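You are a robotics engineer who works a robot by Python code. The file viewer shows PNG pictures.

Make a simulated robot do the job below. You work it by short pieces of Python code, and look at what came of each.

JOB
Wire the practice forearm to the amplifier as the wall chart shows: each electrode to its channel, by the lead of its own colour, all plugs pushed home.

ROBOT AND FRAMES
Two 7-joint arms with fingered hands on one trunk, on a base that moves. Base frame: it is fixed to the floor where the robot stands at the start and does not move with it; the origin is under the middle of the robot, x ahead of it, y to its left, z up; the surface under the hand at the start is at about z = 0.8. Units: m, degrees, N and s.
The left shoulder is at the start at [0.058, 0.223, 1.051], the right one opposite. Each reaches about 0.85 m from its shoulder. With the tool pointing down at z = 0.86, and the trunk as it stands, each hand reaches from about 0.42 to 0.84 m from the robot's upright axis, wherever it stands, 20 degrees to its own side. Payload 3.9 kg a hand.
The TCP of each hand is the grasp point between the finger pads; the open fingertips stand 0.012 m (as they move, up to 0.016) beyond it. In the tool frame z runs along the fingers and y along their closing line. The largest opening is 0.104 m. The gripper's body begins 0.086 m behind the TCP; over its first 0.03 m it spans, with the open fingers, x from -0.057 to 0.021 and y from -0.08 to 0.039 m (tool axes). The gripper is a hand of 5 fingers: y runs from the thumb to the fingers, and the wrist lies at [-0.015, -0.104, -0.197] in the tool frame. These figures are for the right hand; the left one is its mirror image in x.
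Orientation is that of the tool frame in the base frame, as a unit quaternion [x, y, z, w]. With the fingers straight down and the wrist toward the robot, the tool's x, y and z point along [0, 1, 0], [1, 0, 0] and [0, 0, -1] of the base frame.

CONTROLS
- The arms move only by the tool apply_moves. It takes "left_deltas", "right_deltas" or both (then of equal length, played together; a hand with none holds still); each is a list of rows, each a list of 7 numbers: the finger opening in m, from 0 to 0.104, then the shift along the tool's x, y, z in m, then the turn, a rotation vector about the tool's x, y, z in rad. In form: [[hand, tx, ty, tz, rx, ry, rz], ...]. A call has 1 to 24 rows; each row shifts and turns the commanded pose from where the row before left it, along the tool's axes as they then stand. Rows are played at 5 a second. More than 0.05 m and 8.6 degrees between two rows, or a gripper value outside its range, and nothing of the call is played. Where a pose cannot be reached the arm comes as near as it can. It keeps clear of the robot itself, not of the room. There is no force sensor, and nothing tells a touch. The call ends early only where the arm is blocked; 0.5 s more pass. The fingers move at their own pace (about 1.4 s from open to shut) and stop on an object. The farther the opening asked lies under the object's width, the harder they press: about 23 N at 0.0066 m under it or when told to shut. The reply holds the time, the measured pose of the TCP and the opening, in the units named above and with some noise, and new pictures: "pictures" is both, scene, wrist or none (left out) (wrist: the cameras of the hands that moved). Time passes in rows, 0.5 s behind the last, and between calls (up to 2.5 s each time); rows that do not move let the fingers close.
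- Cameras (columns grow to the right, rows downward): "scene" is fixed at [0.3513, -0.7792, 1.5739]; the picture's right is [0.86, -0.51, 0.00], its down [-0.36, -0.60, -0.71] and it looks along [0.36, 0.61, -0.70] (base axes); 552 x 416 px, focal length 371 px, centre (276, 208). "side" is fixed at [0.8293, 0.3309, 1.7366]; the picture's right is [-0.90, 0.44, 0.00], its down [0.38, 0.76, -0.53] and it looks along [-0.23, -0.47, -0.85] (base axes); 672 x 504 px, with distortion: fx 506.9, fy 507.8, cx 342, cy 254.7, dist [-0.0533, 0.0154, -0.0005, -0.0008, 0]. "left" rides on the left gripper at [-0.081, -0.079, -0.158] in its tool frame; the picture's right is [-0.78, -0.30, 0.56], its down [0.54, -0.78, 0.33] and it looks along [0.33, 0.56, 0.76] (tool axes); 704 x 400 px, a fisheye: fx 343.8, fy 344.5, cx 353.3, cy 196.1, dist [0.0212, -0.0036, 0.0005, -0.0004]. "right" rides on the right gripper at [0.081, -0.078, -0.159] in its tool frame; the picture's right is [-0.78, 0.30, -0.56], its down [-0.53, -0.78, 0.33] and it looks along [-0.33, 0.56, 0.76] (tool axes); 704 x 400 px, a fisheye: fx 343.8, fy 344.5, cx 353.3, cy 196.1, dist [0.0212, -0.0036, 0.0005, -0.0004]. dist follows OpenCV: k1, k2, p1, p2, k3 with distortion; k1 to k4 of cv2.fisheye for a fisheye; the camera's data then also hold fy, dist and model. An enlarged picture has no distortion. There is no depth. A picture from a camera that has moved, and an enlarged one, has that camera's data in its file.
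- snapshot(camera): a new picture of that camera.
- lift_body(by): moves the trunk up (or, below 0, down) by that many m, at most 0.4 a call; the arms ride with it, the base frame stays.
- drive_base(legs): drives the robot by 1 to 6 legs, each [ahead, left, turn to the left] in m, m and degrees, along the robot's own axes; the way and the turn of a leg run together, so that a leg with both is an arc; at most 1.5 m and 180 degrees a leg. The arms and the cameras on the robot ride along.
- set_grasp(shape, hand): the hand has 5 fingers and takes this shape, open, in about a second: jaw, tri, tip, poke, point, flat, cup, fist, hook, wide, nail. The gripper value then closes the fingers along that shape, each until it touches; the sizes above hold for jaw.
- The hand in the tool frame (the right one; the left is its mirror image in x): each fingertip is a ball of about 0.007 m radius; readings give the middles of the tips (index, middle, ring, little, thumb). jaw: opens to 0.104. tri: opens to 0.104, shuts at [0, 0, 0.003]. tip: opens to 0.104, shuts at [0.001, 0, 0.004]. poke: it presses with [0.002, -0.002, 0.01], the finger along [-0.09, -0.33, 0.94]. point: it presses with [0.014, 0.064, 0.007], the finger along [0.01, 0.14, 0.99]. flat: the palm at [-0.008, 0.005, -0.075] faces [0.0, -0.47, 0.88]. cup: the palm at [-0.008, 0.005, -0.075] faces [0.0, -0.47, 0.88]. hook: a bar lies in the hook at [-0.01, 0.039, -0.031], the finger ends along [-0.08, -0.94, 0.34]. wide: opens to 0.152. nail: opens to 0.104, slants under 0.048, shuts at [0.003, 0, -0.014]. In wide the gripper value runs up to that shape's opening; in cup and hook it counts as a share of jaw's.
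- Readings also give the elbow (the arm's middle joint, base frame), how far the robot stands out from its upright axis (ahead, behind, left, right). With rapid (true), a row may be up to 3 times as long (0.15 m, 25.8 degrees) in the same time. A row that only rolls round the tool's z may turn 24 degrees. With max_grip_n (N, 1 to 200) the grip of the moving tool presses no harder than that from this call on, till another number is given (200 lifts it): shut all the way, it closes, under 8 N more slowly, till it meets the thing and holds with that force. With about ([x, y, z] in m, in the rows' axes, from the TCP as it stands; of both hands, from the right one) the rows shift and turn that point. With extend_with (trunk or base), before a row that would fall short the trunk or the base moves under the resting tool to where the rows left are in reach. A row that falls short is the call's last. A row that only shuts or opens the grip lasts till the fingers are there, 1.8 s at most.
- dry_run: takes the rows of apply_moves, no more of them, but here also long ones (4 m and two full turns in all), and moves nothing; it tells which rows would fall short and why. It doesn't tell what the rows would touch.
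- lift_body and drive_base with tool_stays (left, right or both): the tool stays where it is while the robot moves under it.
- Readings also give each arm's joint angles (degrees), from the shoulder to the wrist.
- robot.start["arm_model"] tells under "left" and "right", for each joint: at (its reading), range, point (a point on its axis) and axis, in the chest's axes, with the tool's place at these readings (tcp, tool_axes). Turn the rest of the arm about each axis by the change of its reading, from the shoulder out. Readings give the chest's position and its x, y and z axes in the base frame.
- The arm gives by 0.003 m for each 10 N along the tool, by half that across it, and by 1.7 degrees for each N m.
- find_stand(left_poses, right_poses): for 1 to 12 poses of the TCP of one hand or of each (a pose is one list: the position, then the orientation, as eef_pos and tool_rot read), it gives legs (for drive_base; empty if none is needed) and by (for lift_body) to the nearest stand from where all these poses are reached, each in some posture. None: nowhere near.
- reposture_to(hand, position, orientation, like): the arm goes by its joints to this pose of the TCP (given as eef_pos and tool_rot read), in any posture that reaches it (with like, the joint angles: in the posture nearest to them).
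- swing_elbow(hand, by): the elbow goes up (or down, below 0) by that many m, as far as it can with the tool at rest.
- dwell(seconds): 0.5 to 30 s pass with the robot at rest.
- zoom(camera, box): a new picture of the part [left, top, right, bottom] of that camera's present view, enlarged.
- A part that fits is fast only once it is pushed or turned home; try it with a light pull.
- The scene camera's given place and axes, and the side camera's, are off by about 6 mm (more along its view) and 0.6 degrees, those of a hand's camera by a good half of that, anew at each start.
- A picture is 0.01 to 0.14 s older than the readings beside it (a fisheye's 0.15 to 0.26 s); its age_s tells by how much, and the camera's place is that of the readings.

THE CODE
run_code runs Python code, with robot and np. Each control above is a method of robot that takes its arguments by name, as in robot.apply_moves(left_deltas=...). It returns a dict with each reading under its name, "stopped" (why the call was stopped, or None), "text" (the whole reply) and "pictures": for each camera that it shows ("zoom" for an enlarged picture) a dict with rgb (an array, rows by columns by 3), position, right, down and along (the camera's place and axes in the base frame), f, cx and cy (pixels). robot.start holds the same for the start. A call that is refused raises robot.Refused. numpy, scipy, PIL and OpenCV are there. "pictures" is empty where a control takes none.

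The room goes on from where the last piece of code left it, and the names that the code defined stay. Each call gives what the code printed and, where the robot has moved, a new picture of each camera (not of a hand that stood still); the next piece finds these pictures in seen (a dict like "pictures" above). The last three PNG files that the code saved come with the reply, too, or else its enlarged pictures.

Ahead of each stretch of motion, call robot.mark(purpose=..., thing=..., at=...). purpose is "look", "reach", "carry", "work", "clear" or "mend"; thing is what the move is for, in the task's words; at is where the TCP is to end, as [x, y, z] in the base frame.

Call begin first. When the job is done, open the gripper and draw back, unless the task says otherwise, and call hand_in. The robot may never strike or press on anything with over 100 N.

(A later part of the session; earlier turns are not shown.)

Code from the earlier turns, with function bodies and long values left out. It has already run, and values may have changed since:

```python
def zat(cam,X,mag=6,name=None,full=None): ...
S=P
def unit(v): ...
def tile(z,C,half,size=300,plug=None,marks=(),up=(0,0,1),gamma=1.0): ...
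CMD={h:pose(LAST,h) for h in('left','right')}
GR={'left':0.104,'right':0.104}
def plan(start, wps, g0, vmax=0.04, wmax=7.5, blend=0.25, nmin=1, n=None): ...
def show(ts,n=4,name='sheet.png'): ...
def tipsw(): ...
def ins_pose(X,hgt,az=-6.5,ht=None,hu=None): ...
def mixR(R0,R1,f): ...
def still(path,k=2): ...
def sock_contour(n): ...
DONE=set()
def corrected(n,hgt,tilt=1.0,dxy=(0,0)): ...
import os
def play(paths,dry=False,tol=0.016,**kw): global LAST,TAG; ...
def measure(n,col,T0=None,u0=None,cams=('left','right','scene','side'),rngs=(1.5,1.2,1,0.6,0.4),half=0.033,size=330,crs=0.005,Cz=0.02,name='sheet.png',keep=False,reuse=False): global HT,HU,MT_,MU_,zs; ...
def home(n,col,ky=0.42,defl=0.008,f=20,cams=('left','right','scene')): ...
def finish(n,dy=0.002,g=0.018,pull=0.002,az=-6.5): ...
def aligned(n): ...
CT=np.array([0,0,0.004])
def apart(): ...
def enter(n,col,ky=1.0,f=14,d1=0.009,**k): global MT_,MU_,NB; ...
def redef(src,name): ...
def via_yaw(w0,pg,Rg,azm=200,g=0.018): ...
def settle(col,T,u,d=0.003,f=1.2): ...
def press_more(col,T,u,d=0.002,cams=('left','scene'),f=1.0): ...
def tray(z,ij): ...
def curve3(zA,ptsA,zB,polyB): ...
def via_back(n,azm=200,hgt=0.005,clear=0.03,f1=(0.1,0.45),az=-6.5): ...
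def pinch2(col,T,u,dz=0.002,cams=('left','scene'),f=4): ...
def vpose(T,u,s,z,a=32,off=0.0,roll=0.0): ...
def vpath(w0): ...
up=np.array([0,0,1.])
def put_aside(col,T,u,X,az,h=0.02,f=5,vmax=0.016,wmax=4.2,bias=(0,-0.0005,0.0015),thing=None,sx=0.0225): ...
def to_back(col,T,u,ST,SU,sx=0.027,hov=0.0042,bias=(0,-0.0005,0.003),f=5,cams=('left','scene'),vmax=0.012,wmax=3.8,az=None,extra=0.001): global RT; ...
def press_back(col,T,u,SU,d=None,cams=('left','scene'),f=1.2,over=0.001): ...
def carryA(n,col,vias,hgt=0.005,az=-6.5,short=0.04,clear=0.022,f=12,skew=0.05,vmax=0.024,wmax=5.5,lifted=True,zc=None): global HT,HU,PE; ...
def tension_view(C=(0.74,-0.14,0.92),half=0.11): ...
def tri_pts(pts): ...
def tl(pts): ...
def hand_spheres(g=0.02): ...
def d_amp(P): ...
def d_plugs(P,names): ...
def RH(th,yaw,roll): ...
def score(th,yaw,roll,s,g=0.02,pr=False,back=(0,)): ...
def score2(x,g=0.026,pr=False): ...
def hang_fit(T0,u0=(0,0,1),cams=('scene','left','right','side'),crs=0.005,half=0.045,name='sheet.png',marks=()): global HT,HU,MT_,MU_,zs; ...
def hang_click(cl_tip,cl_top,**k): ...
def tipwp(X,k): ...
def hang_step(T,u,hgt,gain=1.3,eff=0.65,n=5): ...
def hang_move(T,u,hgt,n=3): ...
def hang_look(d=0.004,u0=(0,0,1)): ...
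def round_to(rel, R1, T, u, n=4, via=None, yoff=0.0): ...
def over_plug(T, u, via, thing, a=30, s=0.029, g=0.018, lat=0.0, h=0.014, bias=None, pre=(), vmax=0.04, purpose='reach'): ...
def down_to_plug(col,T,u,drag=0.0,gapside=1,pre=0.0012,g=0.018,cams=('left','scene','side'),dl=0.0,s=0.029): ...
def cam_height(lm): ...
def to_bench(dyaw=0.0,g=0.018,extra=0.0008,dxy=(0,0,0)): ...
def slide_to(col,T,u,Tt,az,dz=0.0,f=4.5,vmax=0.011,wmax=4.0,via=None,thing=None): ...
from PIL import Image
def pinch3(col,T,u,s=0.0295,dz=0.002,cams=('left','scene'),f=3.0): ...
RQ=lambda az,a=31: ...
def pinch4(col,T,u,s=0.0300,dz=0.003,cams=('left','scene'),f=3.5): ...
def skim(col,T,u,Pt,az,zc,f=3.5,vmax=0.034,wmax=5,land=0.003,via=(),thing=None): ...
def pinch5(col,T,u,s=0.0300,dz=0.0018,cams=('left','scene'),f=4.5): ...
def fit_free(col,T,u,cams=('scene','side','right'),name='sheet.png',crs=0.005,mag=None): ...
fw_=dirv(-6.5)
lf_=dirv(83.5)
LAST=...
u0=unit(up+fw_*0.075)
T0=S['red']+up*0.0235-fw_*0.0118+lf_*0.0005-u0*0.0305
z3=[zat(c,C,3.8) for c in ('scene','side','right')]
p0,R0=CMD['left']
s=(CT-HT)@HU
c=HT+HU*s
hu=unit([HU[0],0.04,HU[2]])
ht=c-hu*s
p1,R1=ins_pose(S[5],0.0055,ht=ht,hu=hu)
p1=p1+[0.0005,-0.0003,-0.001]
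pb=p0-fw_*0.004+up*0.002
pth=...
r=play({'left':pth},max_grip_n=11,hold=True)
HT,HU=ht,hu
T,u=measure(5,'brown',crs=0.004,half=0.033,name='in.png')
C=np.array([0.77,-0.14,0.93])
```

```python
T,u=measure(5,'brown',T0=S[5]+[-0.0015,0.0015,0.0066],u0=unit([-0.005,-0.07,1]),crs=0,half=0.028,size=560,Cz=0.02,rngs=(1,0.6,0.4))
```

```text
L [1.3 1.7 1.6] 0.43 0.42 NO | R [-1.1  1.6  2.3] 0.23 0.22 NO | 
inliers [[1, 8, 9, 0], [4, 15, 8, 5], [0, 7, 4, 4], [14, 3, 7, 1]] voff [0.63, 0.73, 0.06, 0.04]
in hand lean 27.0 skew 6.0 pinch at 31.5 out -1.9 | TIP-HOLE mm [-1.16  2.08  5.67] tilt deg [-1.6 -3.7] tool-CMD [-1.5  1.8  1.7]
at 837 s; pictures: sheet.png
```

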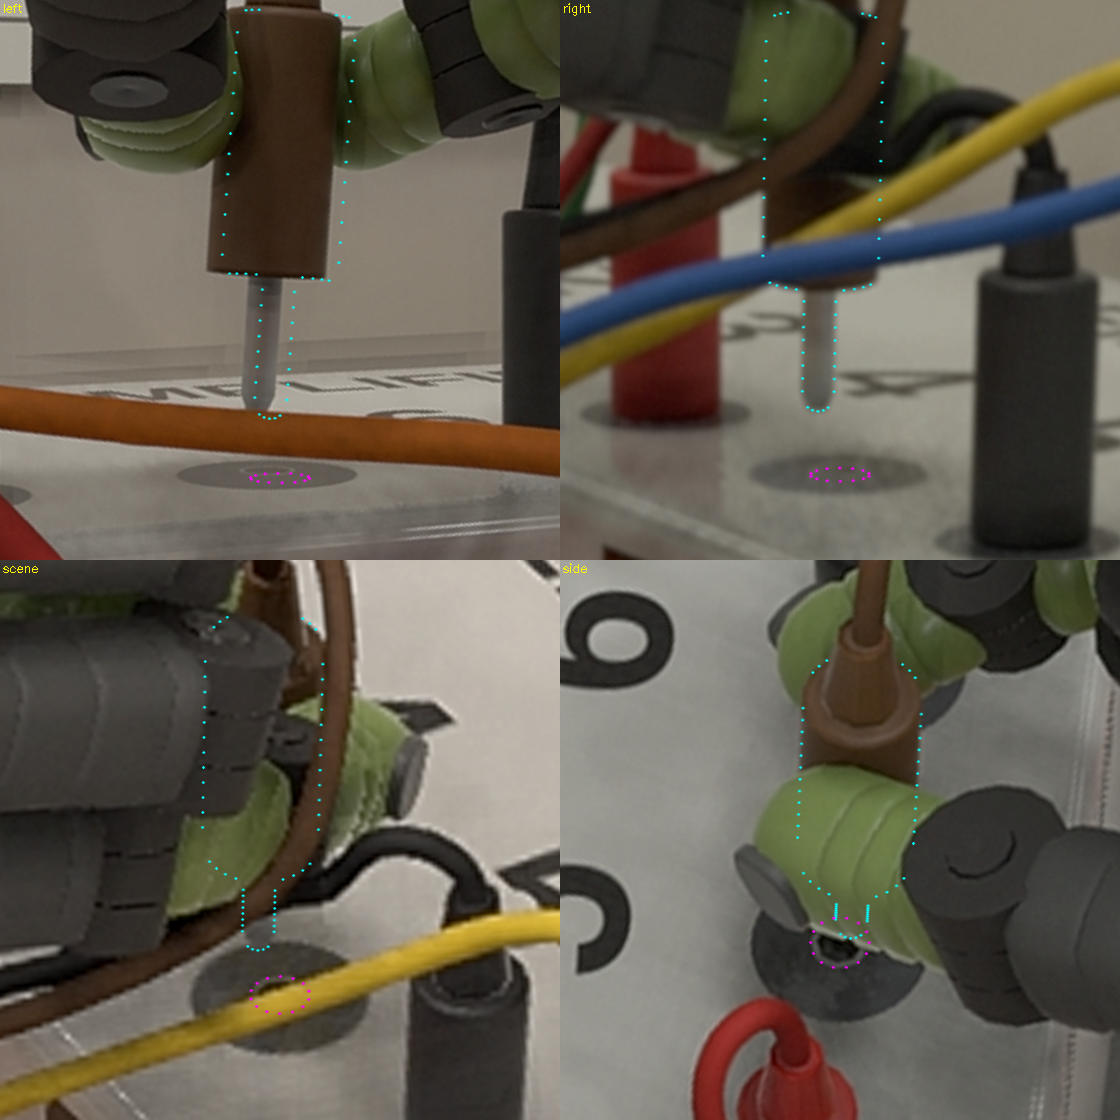

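```python
MT_=S[5]+[-0.0014,0.0019,0.0061]; MU_=unit([-0.022,-0.065,1])
p1,R1=corrected(5,0.0018,tilt=0.75); p0,R0=CMD['left']
play({'left':[(p0+(p1-p0)*k,mixR(R0,R1,k),0.0) for k in (0.45,0.9,1,1)]},max_grip_n=9,hold=True); print(LAST['left_fingertips'][0],LAST['left_fingertips'][4])
T,u=measure(5,'brown',T0=S[5]+[0,0,0.002],u0=unit([0,-0.015,1]),crs=0,half=0.026,size=520,Cz=0.018,rngs=(1.5,1,0.6,0.4))
```

```text
left t 838.2 p [ 0.8334 -0.1548  0.9631] err mm [ 0.3 -0.8  1.8] deg [ 0.21 -0.41 -0.18] gap 0.0038 q [ 62  36 -54  73  84 -27 -93] elbow [0.43 0.15 1.03]
[-0.0005, 0.0112, 0.0053] [0.0011, -0.0117, 0.0029]
L [0.8 1.2 0.7] 0.36 0.34 NO | R [-2.   1.2 -1.5] 0.18 0.18 NO | 
inliers [[18, 12, 13, 5], [6, 14, 8, 5], [1, 9, 1, 3], [14, 0, 5, 1]] voff [0.61, 0.69, 0.04, 0.04]
in hand lean 27.5 skew 6.0 pinch at 31.0 out -2.1 | TIP-HOLE mm [1.65 0.02 1.5 ] tilt deg [-1.1 -1.1] tool-CMD [-0.4 -0.1  1.1]
at 838 s; pictures: scene, left, side, sheet.png
```

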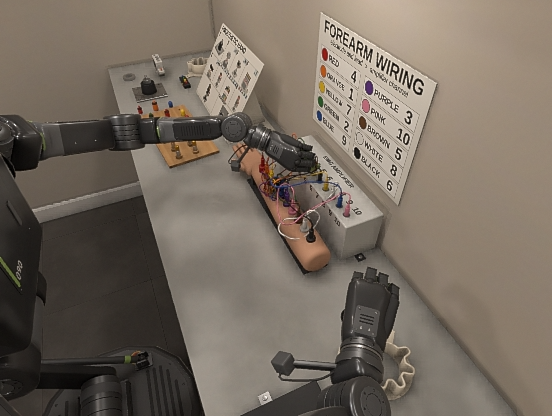

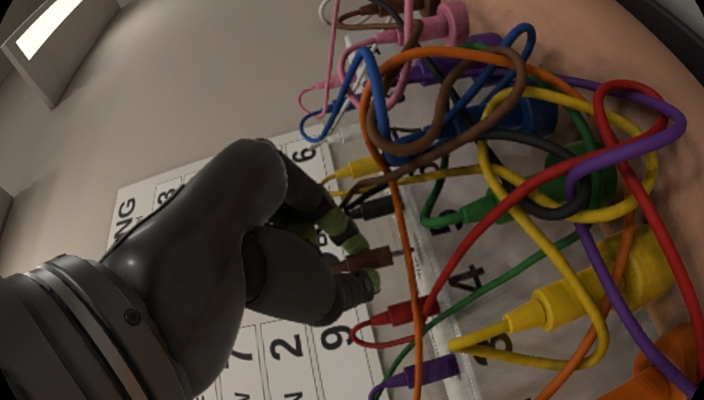

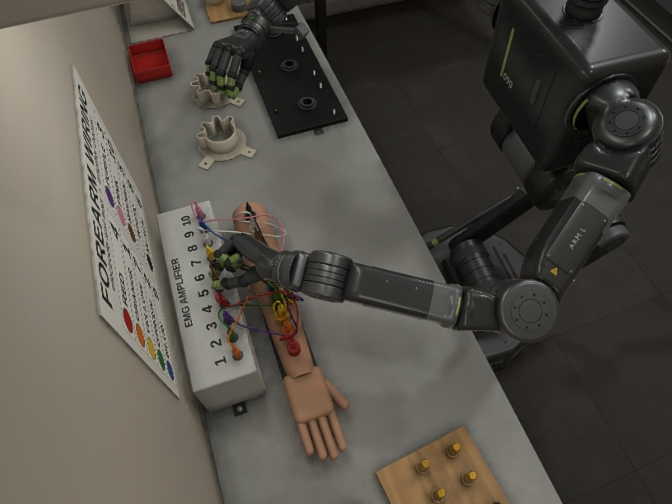

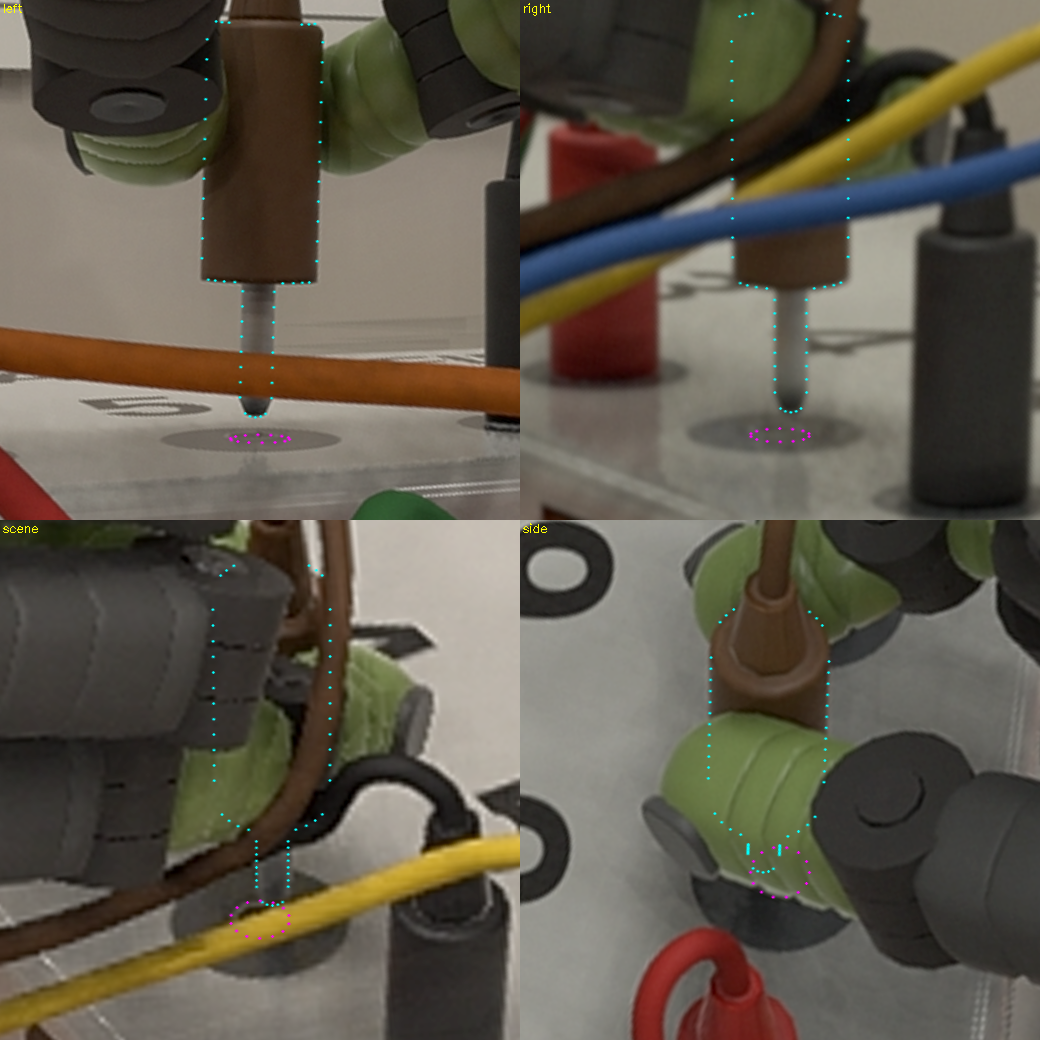

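```python
MT_=S[5]+[0.0013,-0.0006,0.0018]; MU_=unit([-0.015,-0.015,1])
print(enter(5,'brown',f=10,d1=0.0098))
C=S[5]+[0,0,0.014]; zq=[zat(c,C,6) for c in ('left','right','scene','side')]
show([tile(z,C,0.026,520,gamma=0.7) for z in zq],2); print((tipsw()-S[5]).round(4))
```

```text
left t 840.4 p [ 0.8321 -0.1519  0.954 ] err mm [-0.1 -0.1  4.3] deg [ 0.25 -0.72 -0.14] gap 0.0032 q [ 61  35 -54  72  86 -26 -95] elbow [0.42 0.15 1.02]
[-0.0005  0.0112  0.0053] [ 0.0004 -0.0102  0.0031] apart 21.5
L [ 0.8  1.8 -3.3] 0.32 0.32 NO | R [ 0.8 -0.7 -0. ] 0.18 0.18 NO | 
inliers [[12, 11, 12, 0], [8, 2, 0, 5], [6, 7, 4, 0], [10, 0, 2, 0]] voff [1.67, 0.35, 0.05, 0.04]
in hand lean 23.4 skew 6.6 pinch at 30.4 out -0.3 | TIP-HOLE mm [-1.72 -0.17 -8.61] tilt deg [ 3.2 -1.6] tool-CMD [-2.1 -0.9  2. ]
True
[[ 0.002  -0.0106  0.0241]
 [ 0.0029  0.0109  0.0238]]
at 840 s; pictures: scene, left, side, in.png, sheet.png
```

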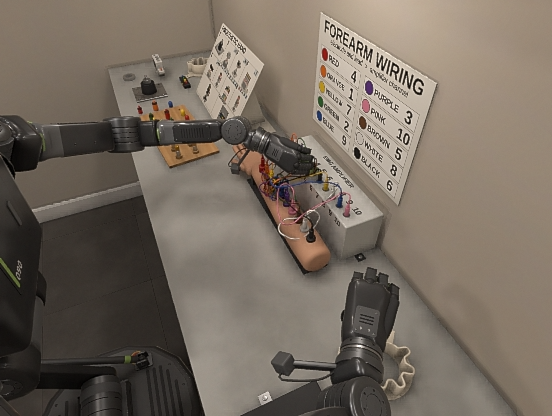

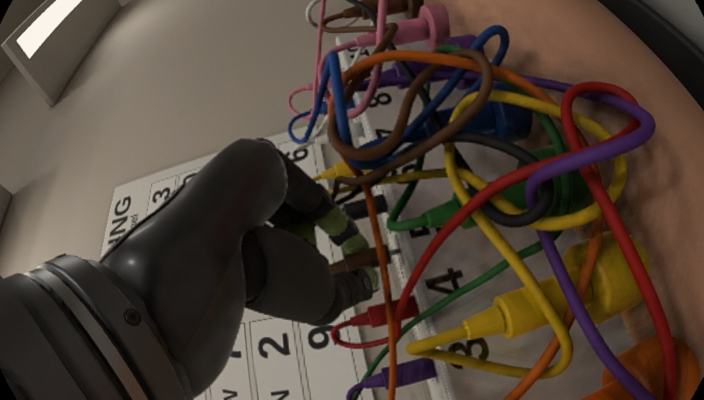

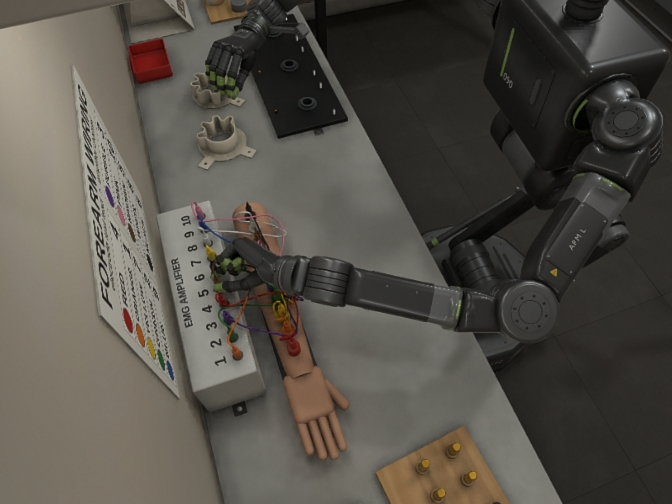

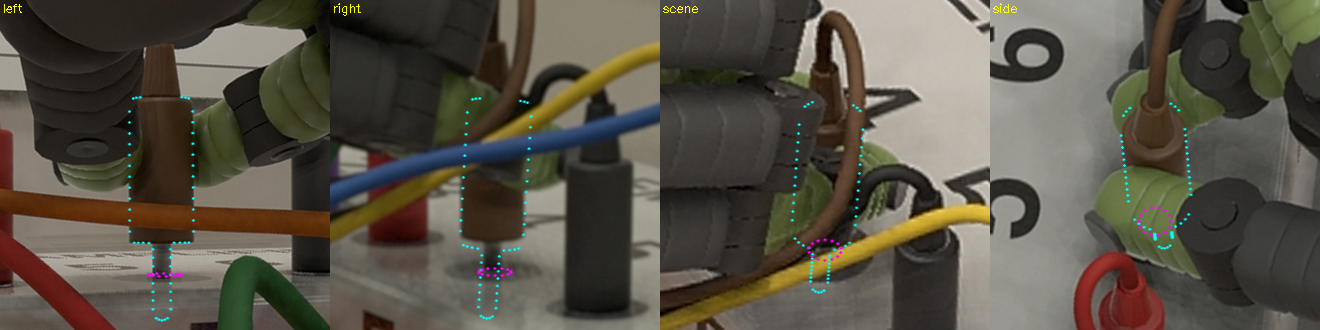

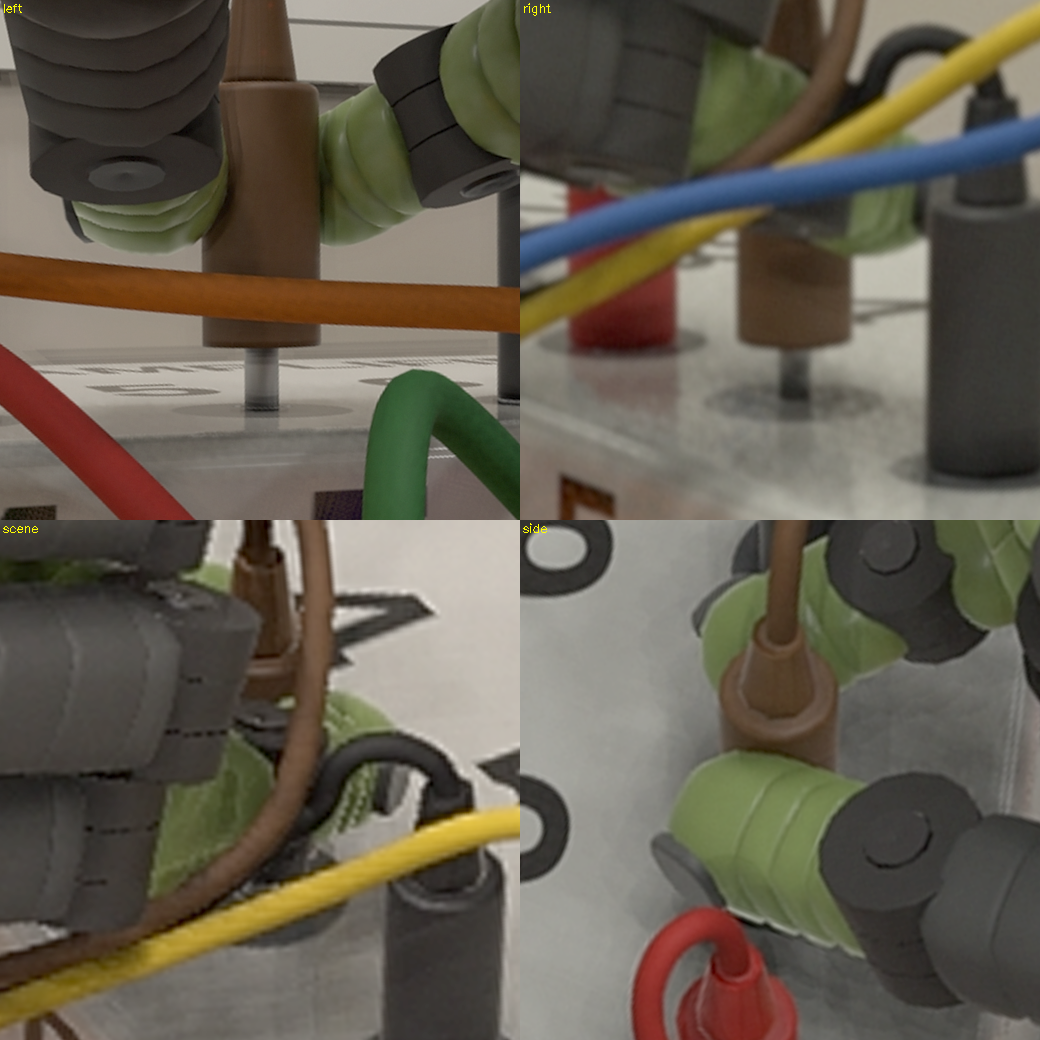

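```python
MT_=S[5]+[0,0,-0.0077]; MU_=unit([0.008,0.0,1]); home(5,'brown',defl=0.0115,f=18)
```

```text
left t 842.0 p [ 0.8324 -0.1525  0.9444] err mm [ 0.5 -4.1 10. ] deg [-0.14 -1.28 -0.19] gap 0.0025 q [ 59  35 -52  71  88 -26 -99] elbow [0.42 0.15 1.02]
D 15.3 [-0.0005, 0.0112, 0.0053] [0.0036, -0.0089, 0.0035]
at 842 s; pictures: scene, left, side, sheet.png
```

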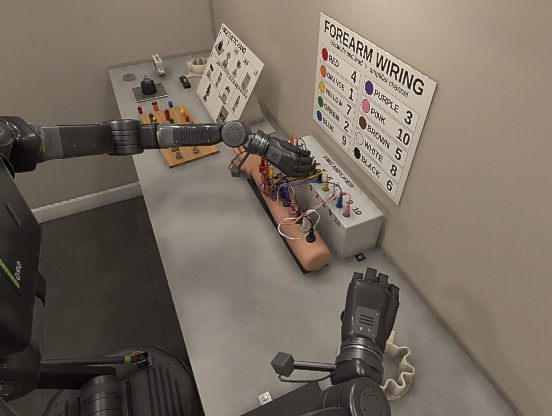

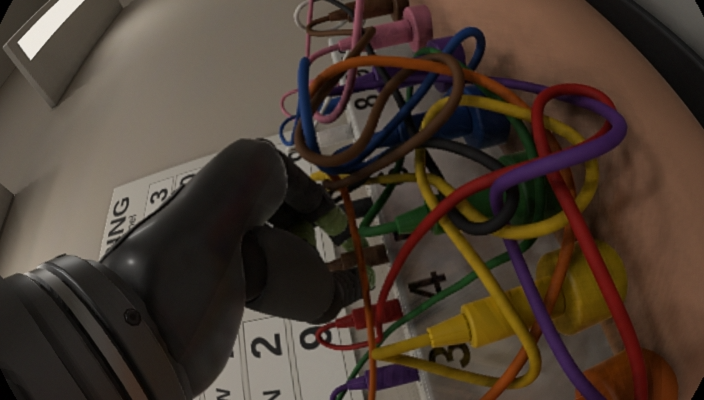

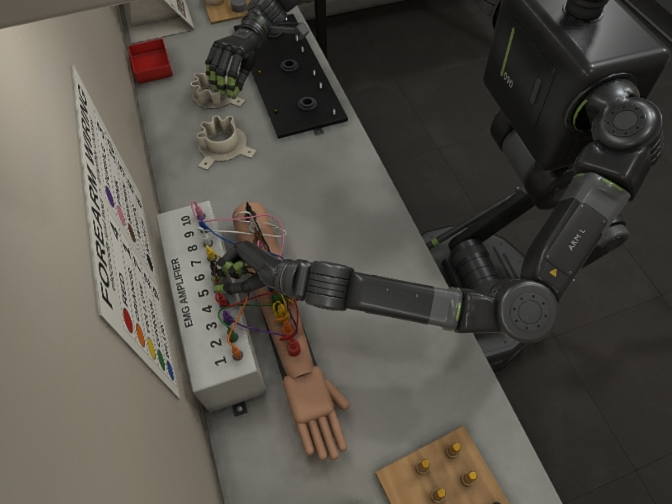

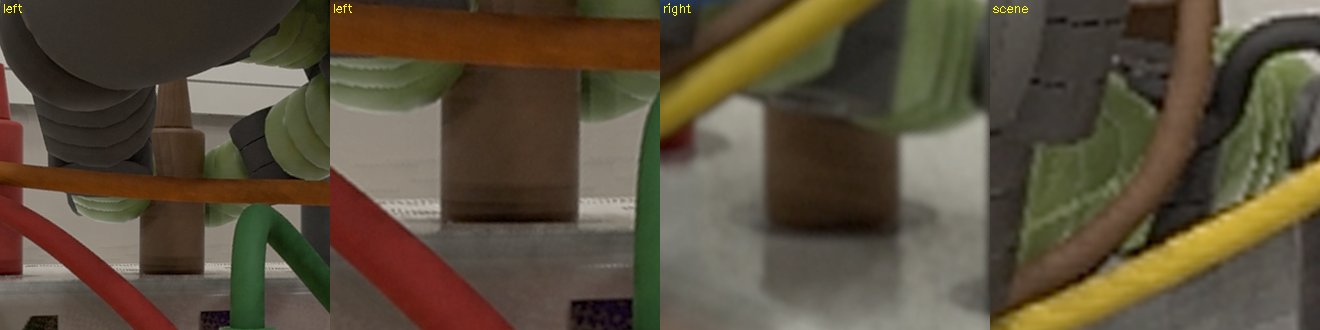

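```python
w0=finish(5,dy=0.003); R0=CMD['left'][1]
pe=np.array([0.60,0.0,1.05])
robot.mark(purpose='clear',thing='brown plug in channel 5',at=list(map(float,pe)))
play({'left':still(plan(CMD['left'],[w0,((0.745,-0.135,1.005),R0,0.03),(pe,R0,0.09)],0.018,vmax=0.03,wmax=6,blend=0.5),1)})
print(GR, sorted(map(str,DONE)))
show([tile(zat(c,S[k],6),S[k]+[0,0,0.012],0.022,264,gamma=0.7) for c in ('scene','right') for k in range(1,11)],5,'amp.png')
names=['red','orange','yellow','green','blue','purple','pink','brown','white','black']
show([tile(zat(c,S[k],6),S[k]+[0,0,0.012],0.022,264,gamma=0.7) for c in ('scene','side') for k in names],5,'ele.png')
```

```text
left t 843.9 p [ 0.831  -0.1517  0.9453] err mm [-0.9 -0.3  1.5] deg [ 0.42 -0.48 -0.19] gap 0.02 q [ 60  35 -53  72  86 -26 -96] elbow [0.42 0.15 1.02]
left t 847.2 p [0.6003 0.0012 1.05  ] err mm [0.3 1.2 0. ] deg [ 0.42 -0.48 -0.19] gap 0.09 q [ 45  93 -46 128  98 -13 -78] elbow [0.22 0.34 1.17]
{'left': 0.09, 'right': 0.01} ['1', '10', '2', '3', '4', '5', '6', '7', '8', '9', 'black', 'blue', 'brown', 'green', 'orange', 'pink', 'purple', 'red', 'white', 'yellow']
at 847 s; pictures: scene, left, side, amp.png, ele.png
```

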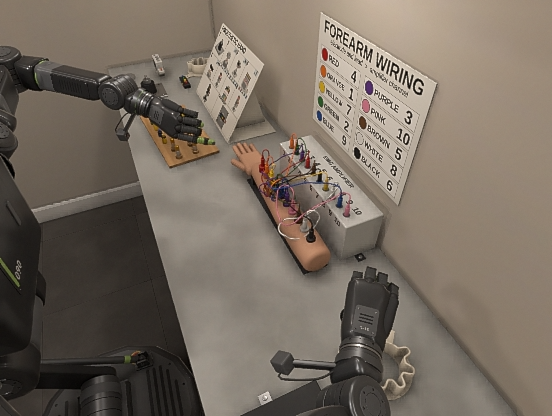

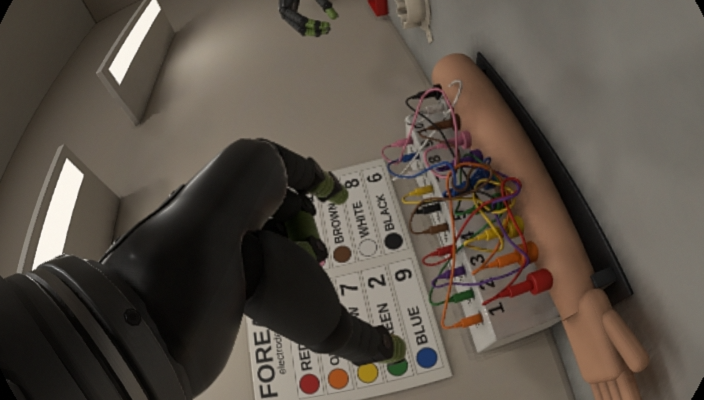

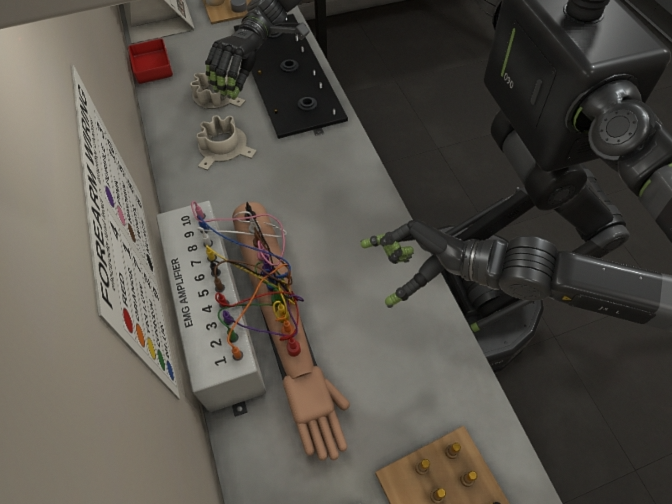

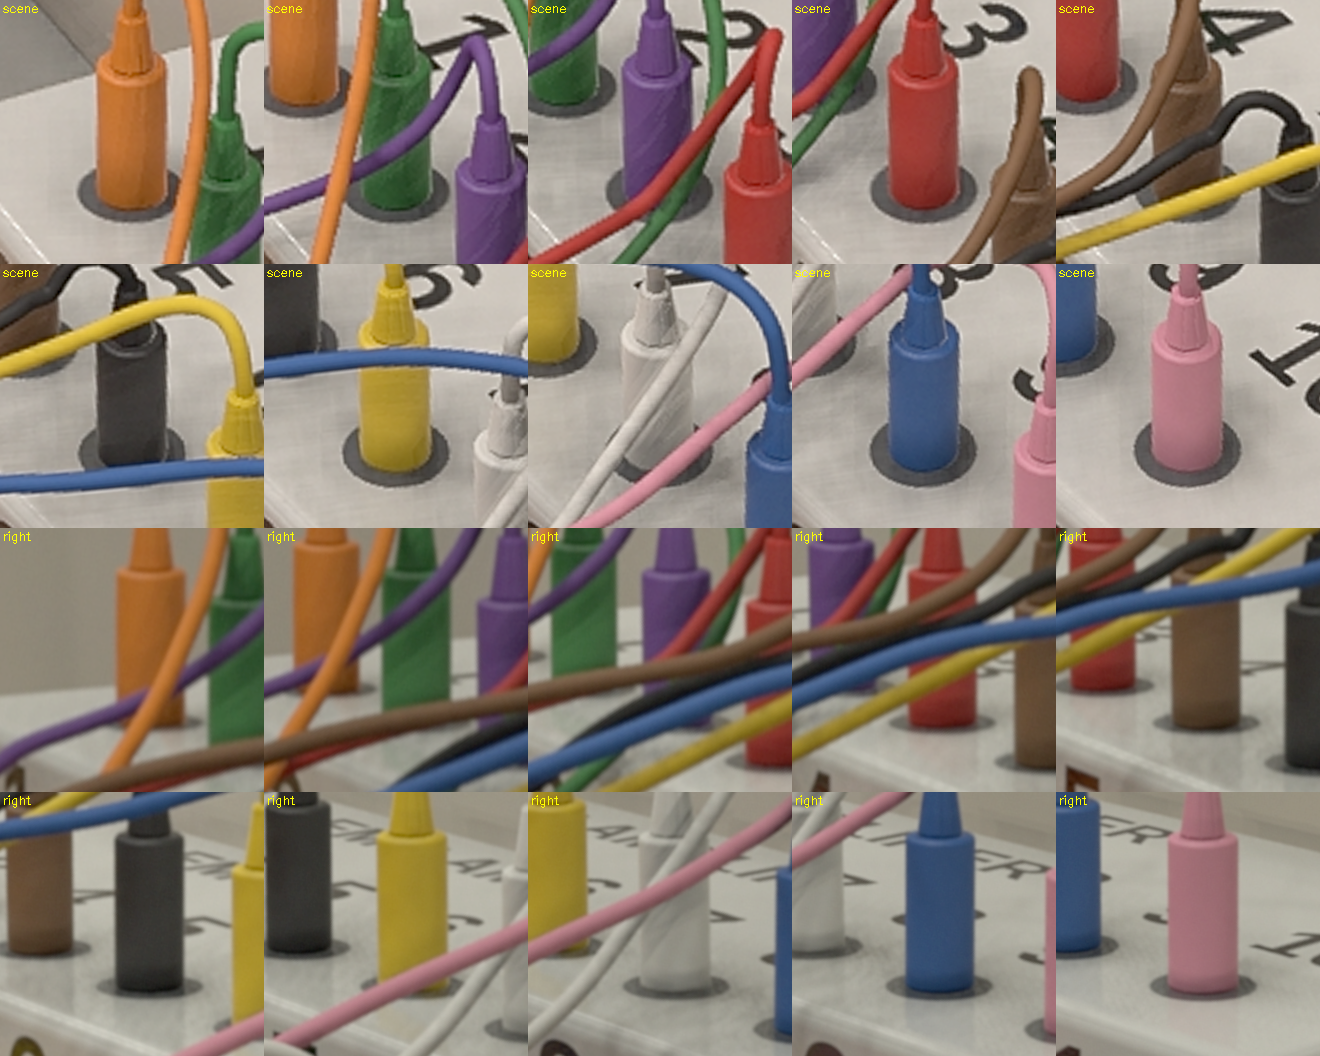

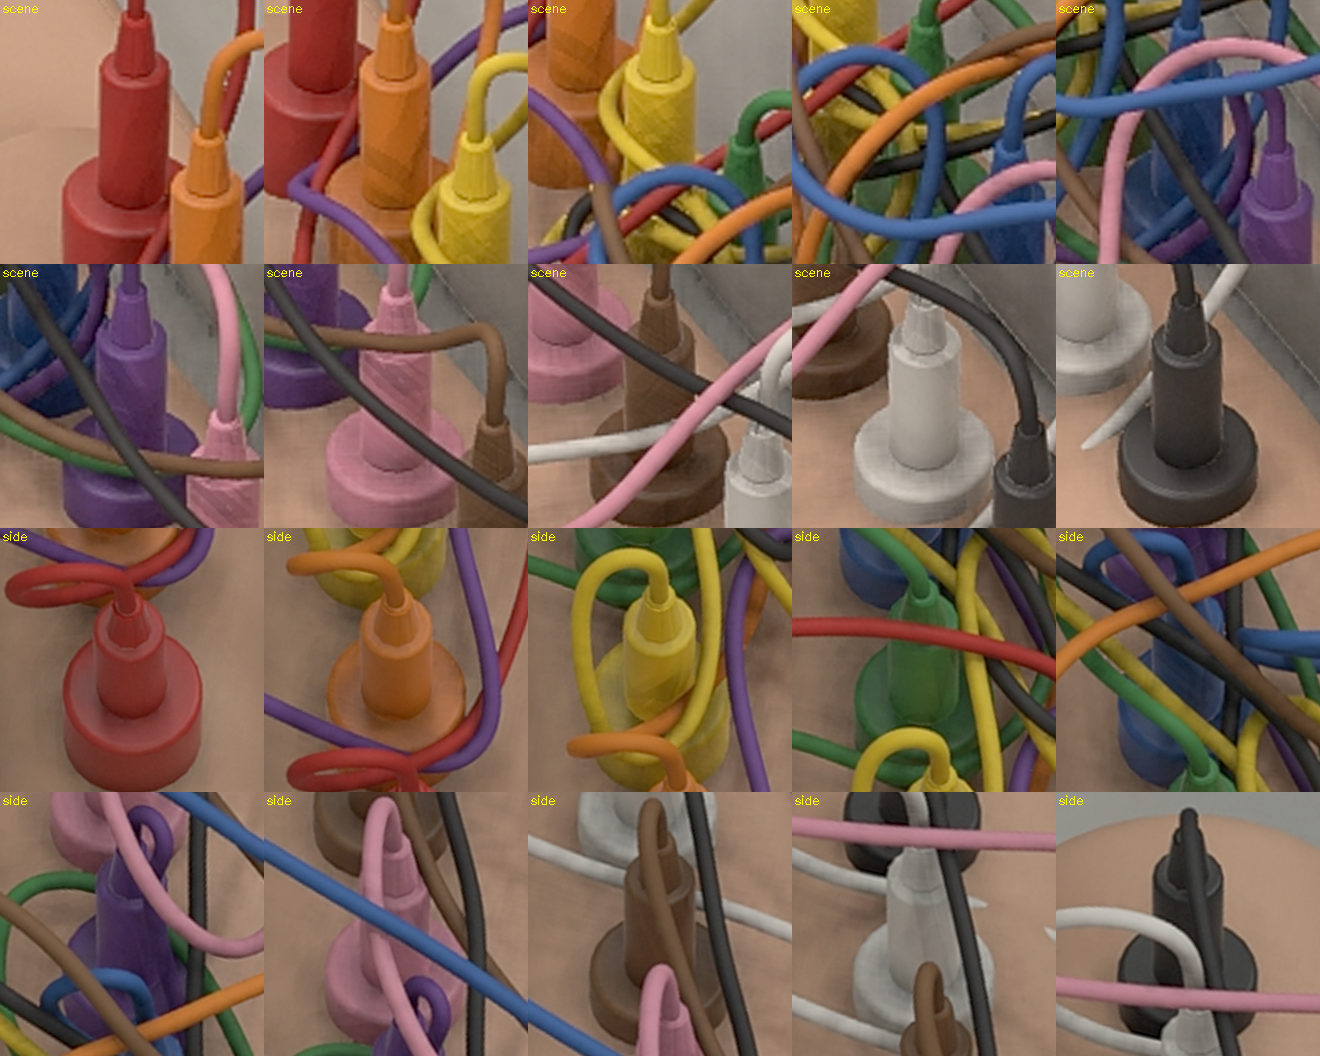

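```python
a=robot.zoom(camera='scene',box=[305,5,450,210])['pictures']['zoom']['rgb']; b=robot.zoom(camera='side',box=[150,190,330,410])['pictures']['zoom']['rgb']
def fit_h(im,h): return np.array(Image.fromarray(im).resize((int(im.shape[1]*h/im.shape[0]),h)))
Image.fromarray(np.hstack([fit_h(a,620),fit_h(b,620)])).save('chart.png')
show([tile(zat('left',S[k],6),S[k]+[0,0,0.012],0.022,264,gamma=0.6) for k in names],5,'ele.png')
st=robot.start['pictures']; now={c:robot.snapshot(camera=c)['pictures'][c]['rgb'] for c in ('scene','side')}
rows_=[np.hstack([fit_h(st[c]['rgb'],480),fit_h(now[c],480)]) for c in ('scene','side')]; w_=min(r.shape[1] for r in rows_)
Image.fromarray(np.vstack([r[:,:w_] for r in rows_])).save('cmp.png')
import glob
for f in glob.glob('*_zoom.png'):
    try: os.remove(f)
    except Exception: pass
```

```text
at 847 s; pictures: chart.png, ele.png, cmp.png
```

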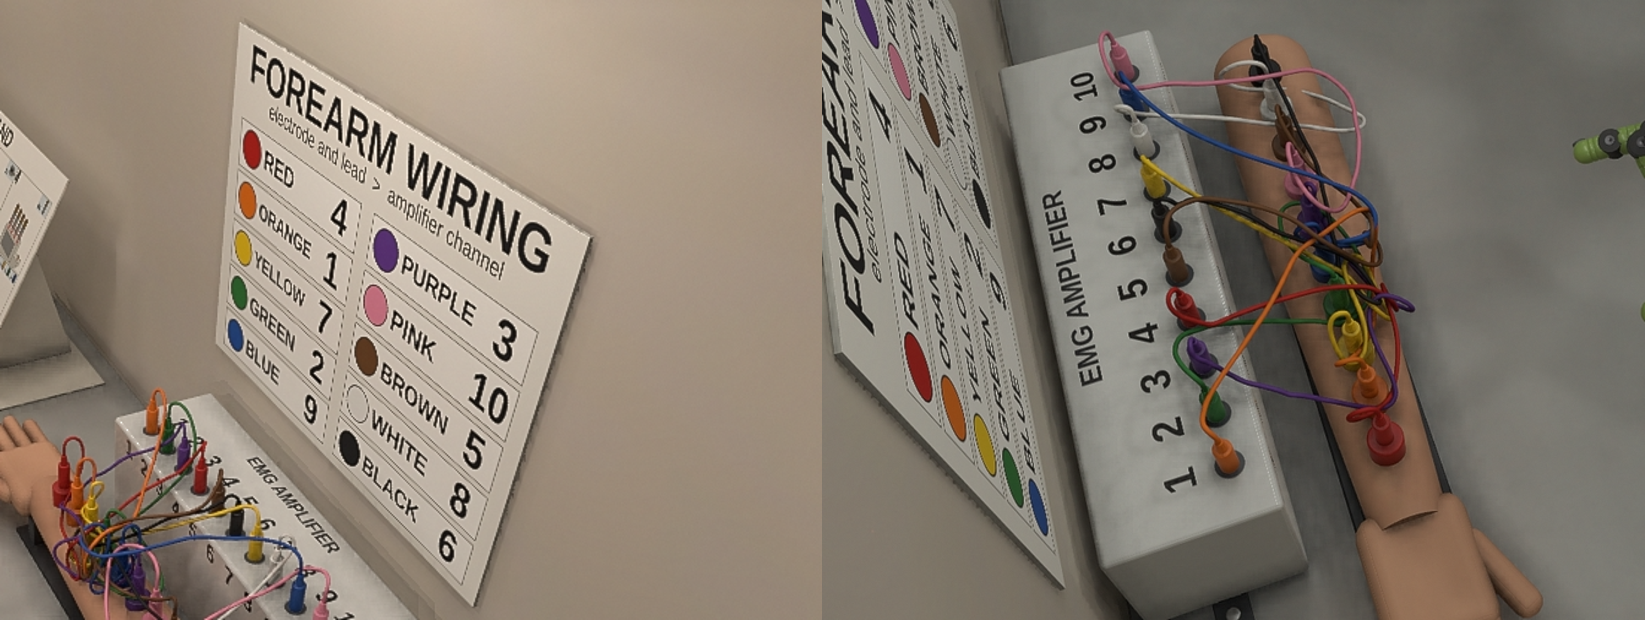

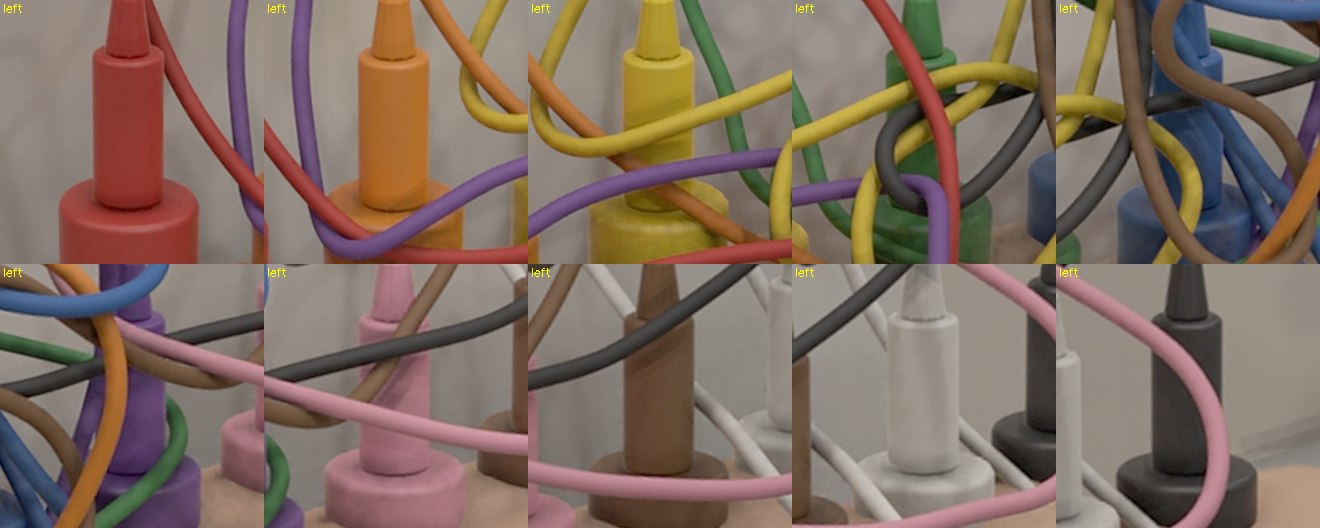

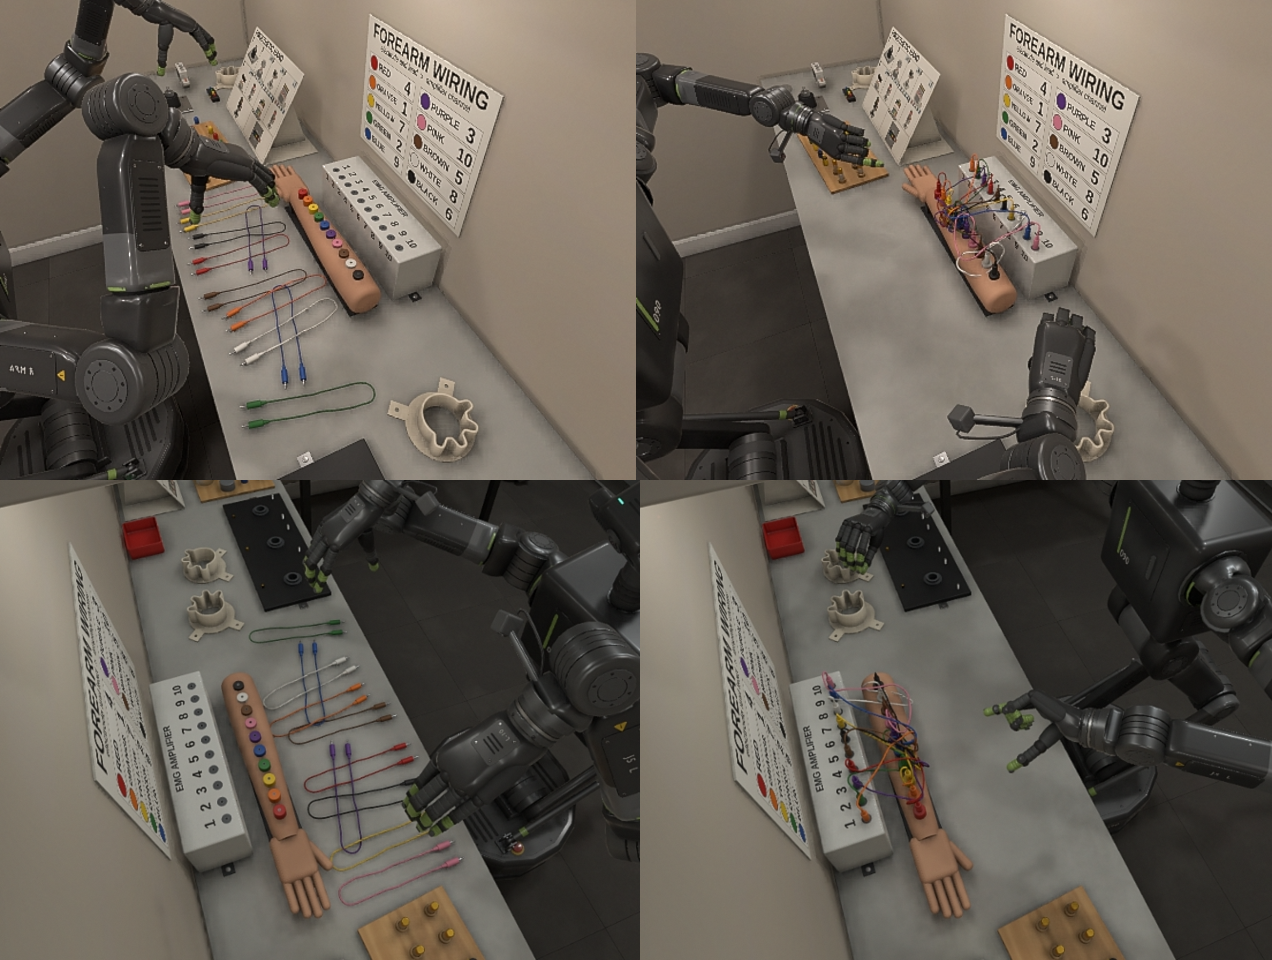

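```python
robot.mark(purpose='clear',thing='idle right hand',at=list(map(float,CMD['right'][0])))
r=robot.apply_moves(right_deltas=[[0.09,0,0,0,0,0,0]]); print(r['stopped'])
show([tile(zat('left',S[k],6),S[k]+[0,0,0.012],0.022,264,gamma=0.6) for k in range(1,11)],5,'amp.png')
```

```text
None
at 849 s; pictures: scene, right, side, amp.png
```

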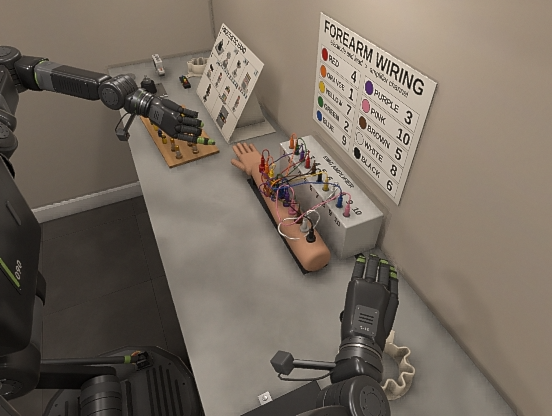

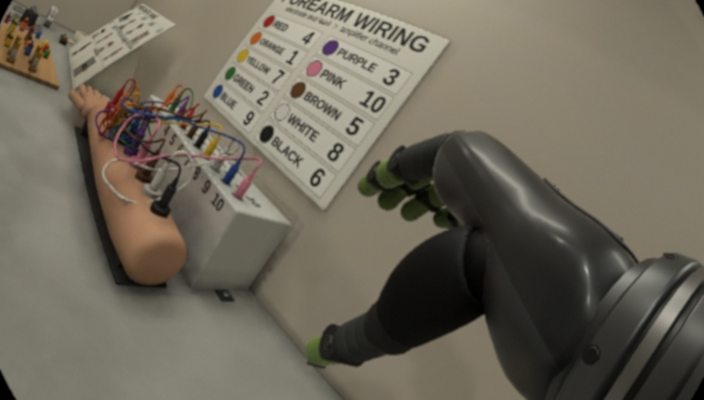

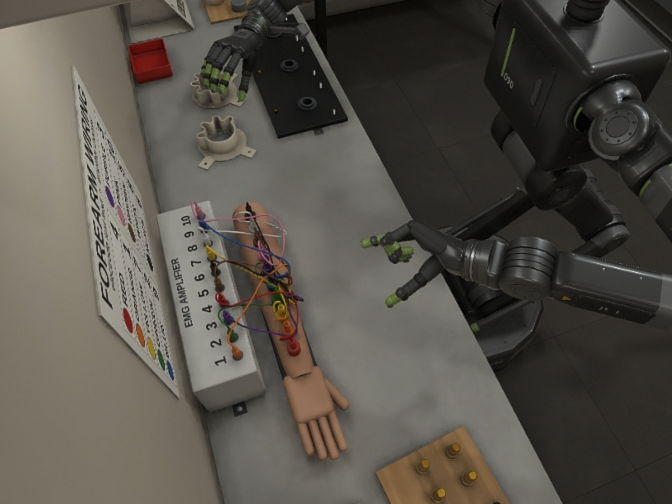

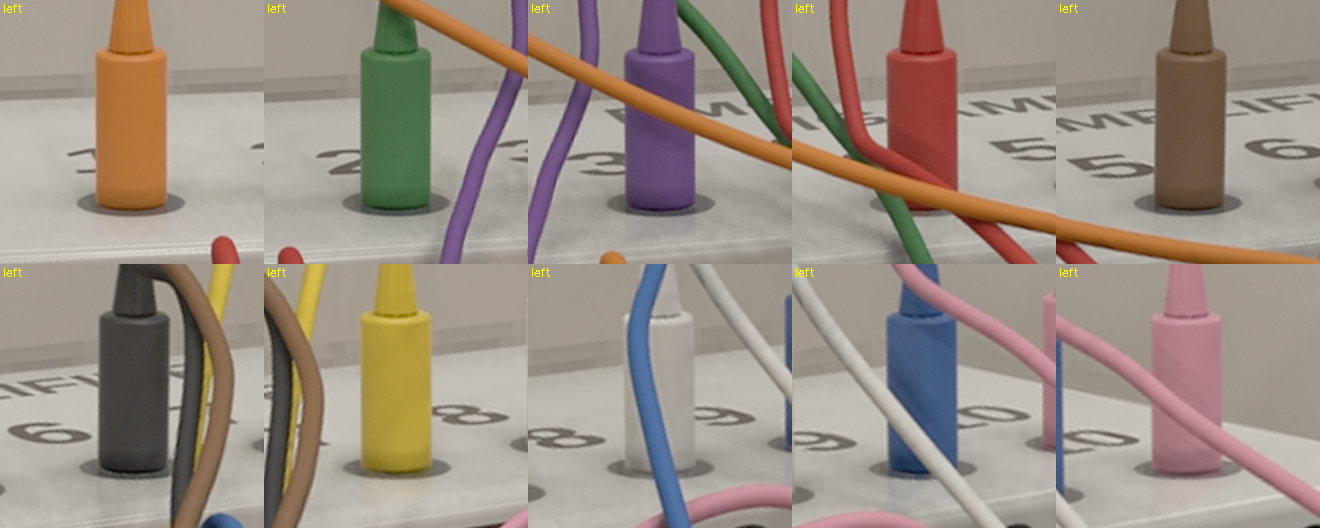

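Request:
hand_in()

```text
Handed in.
```

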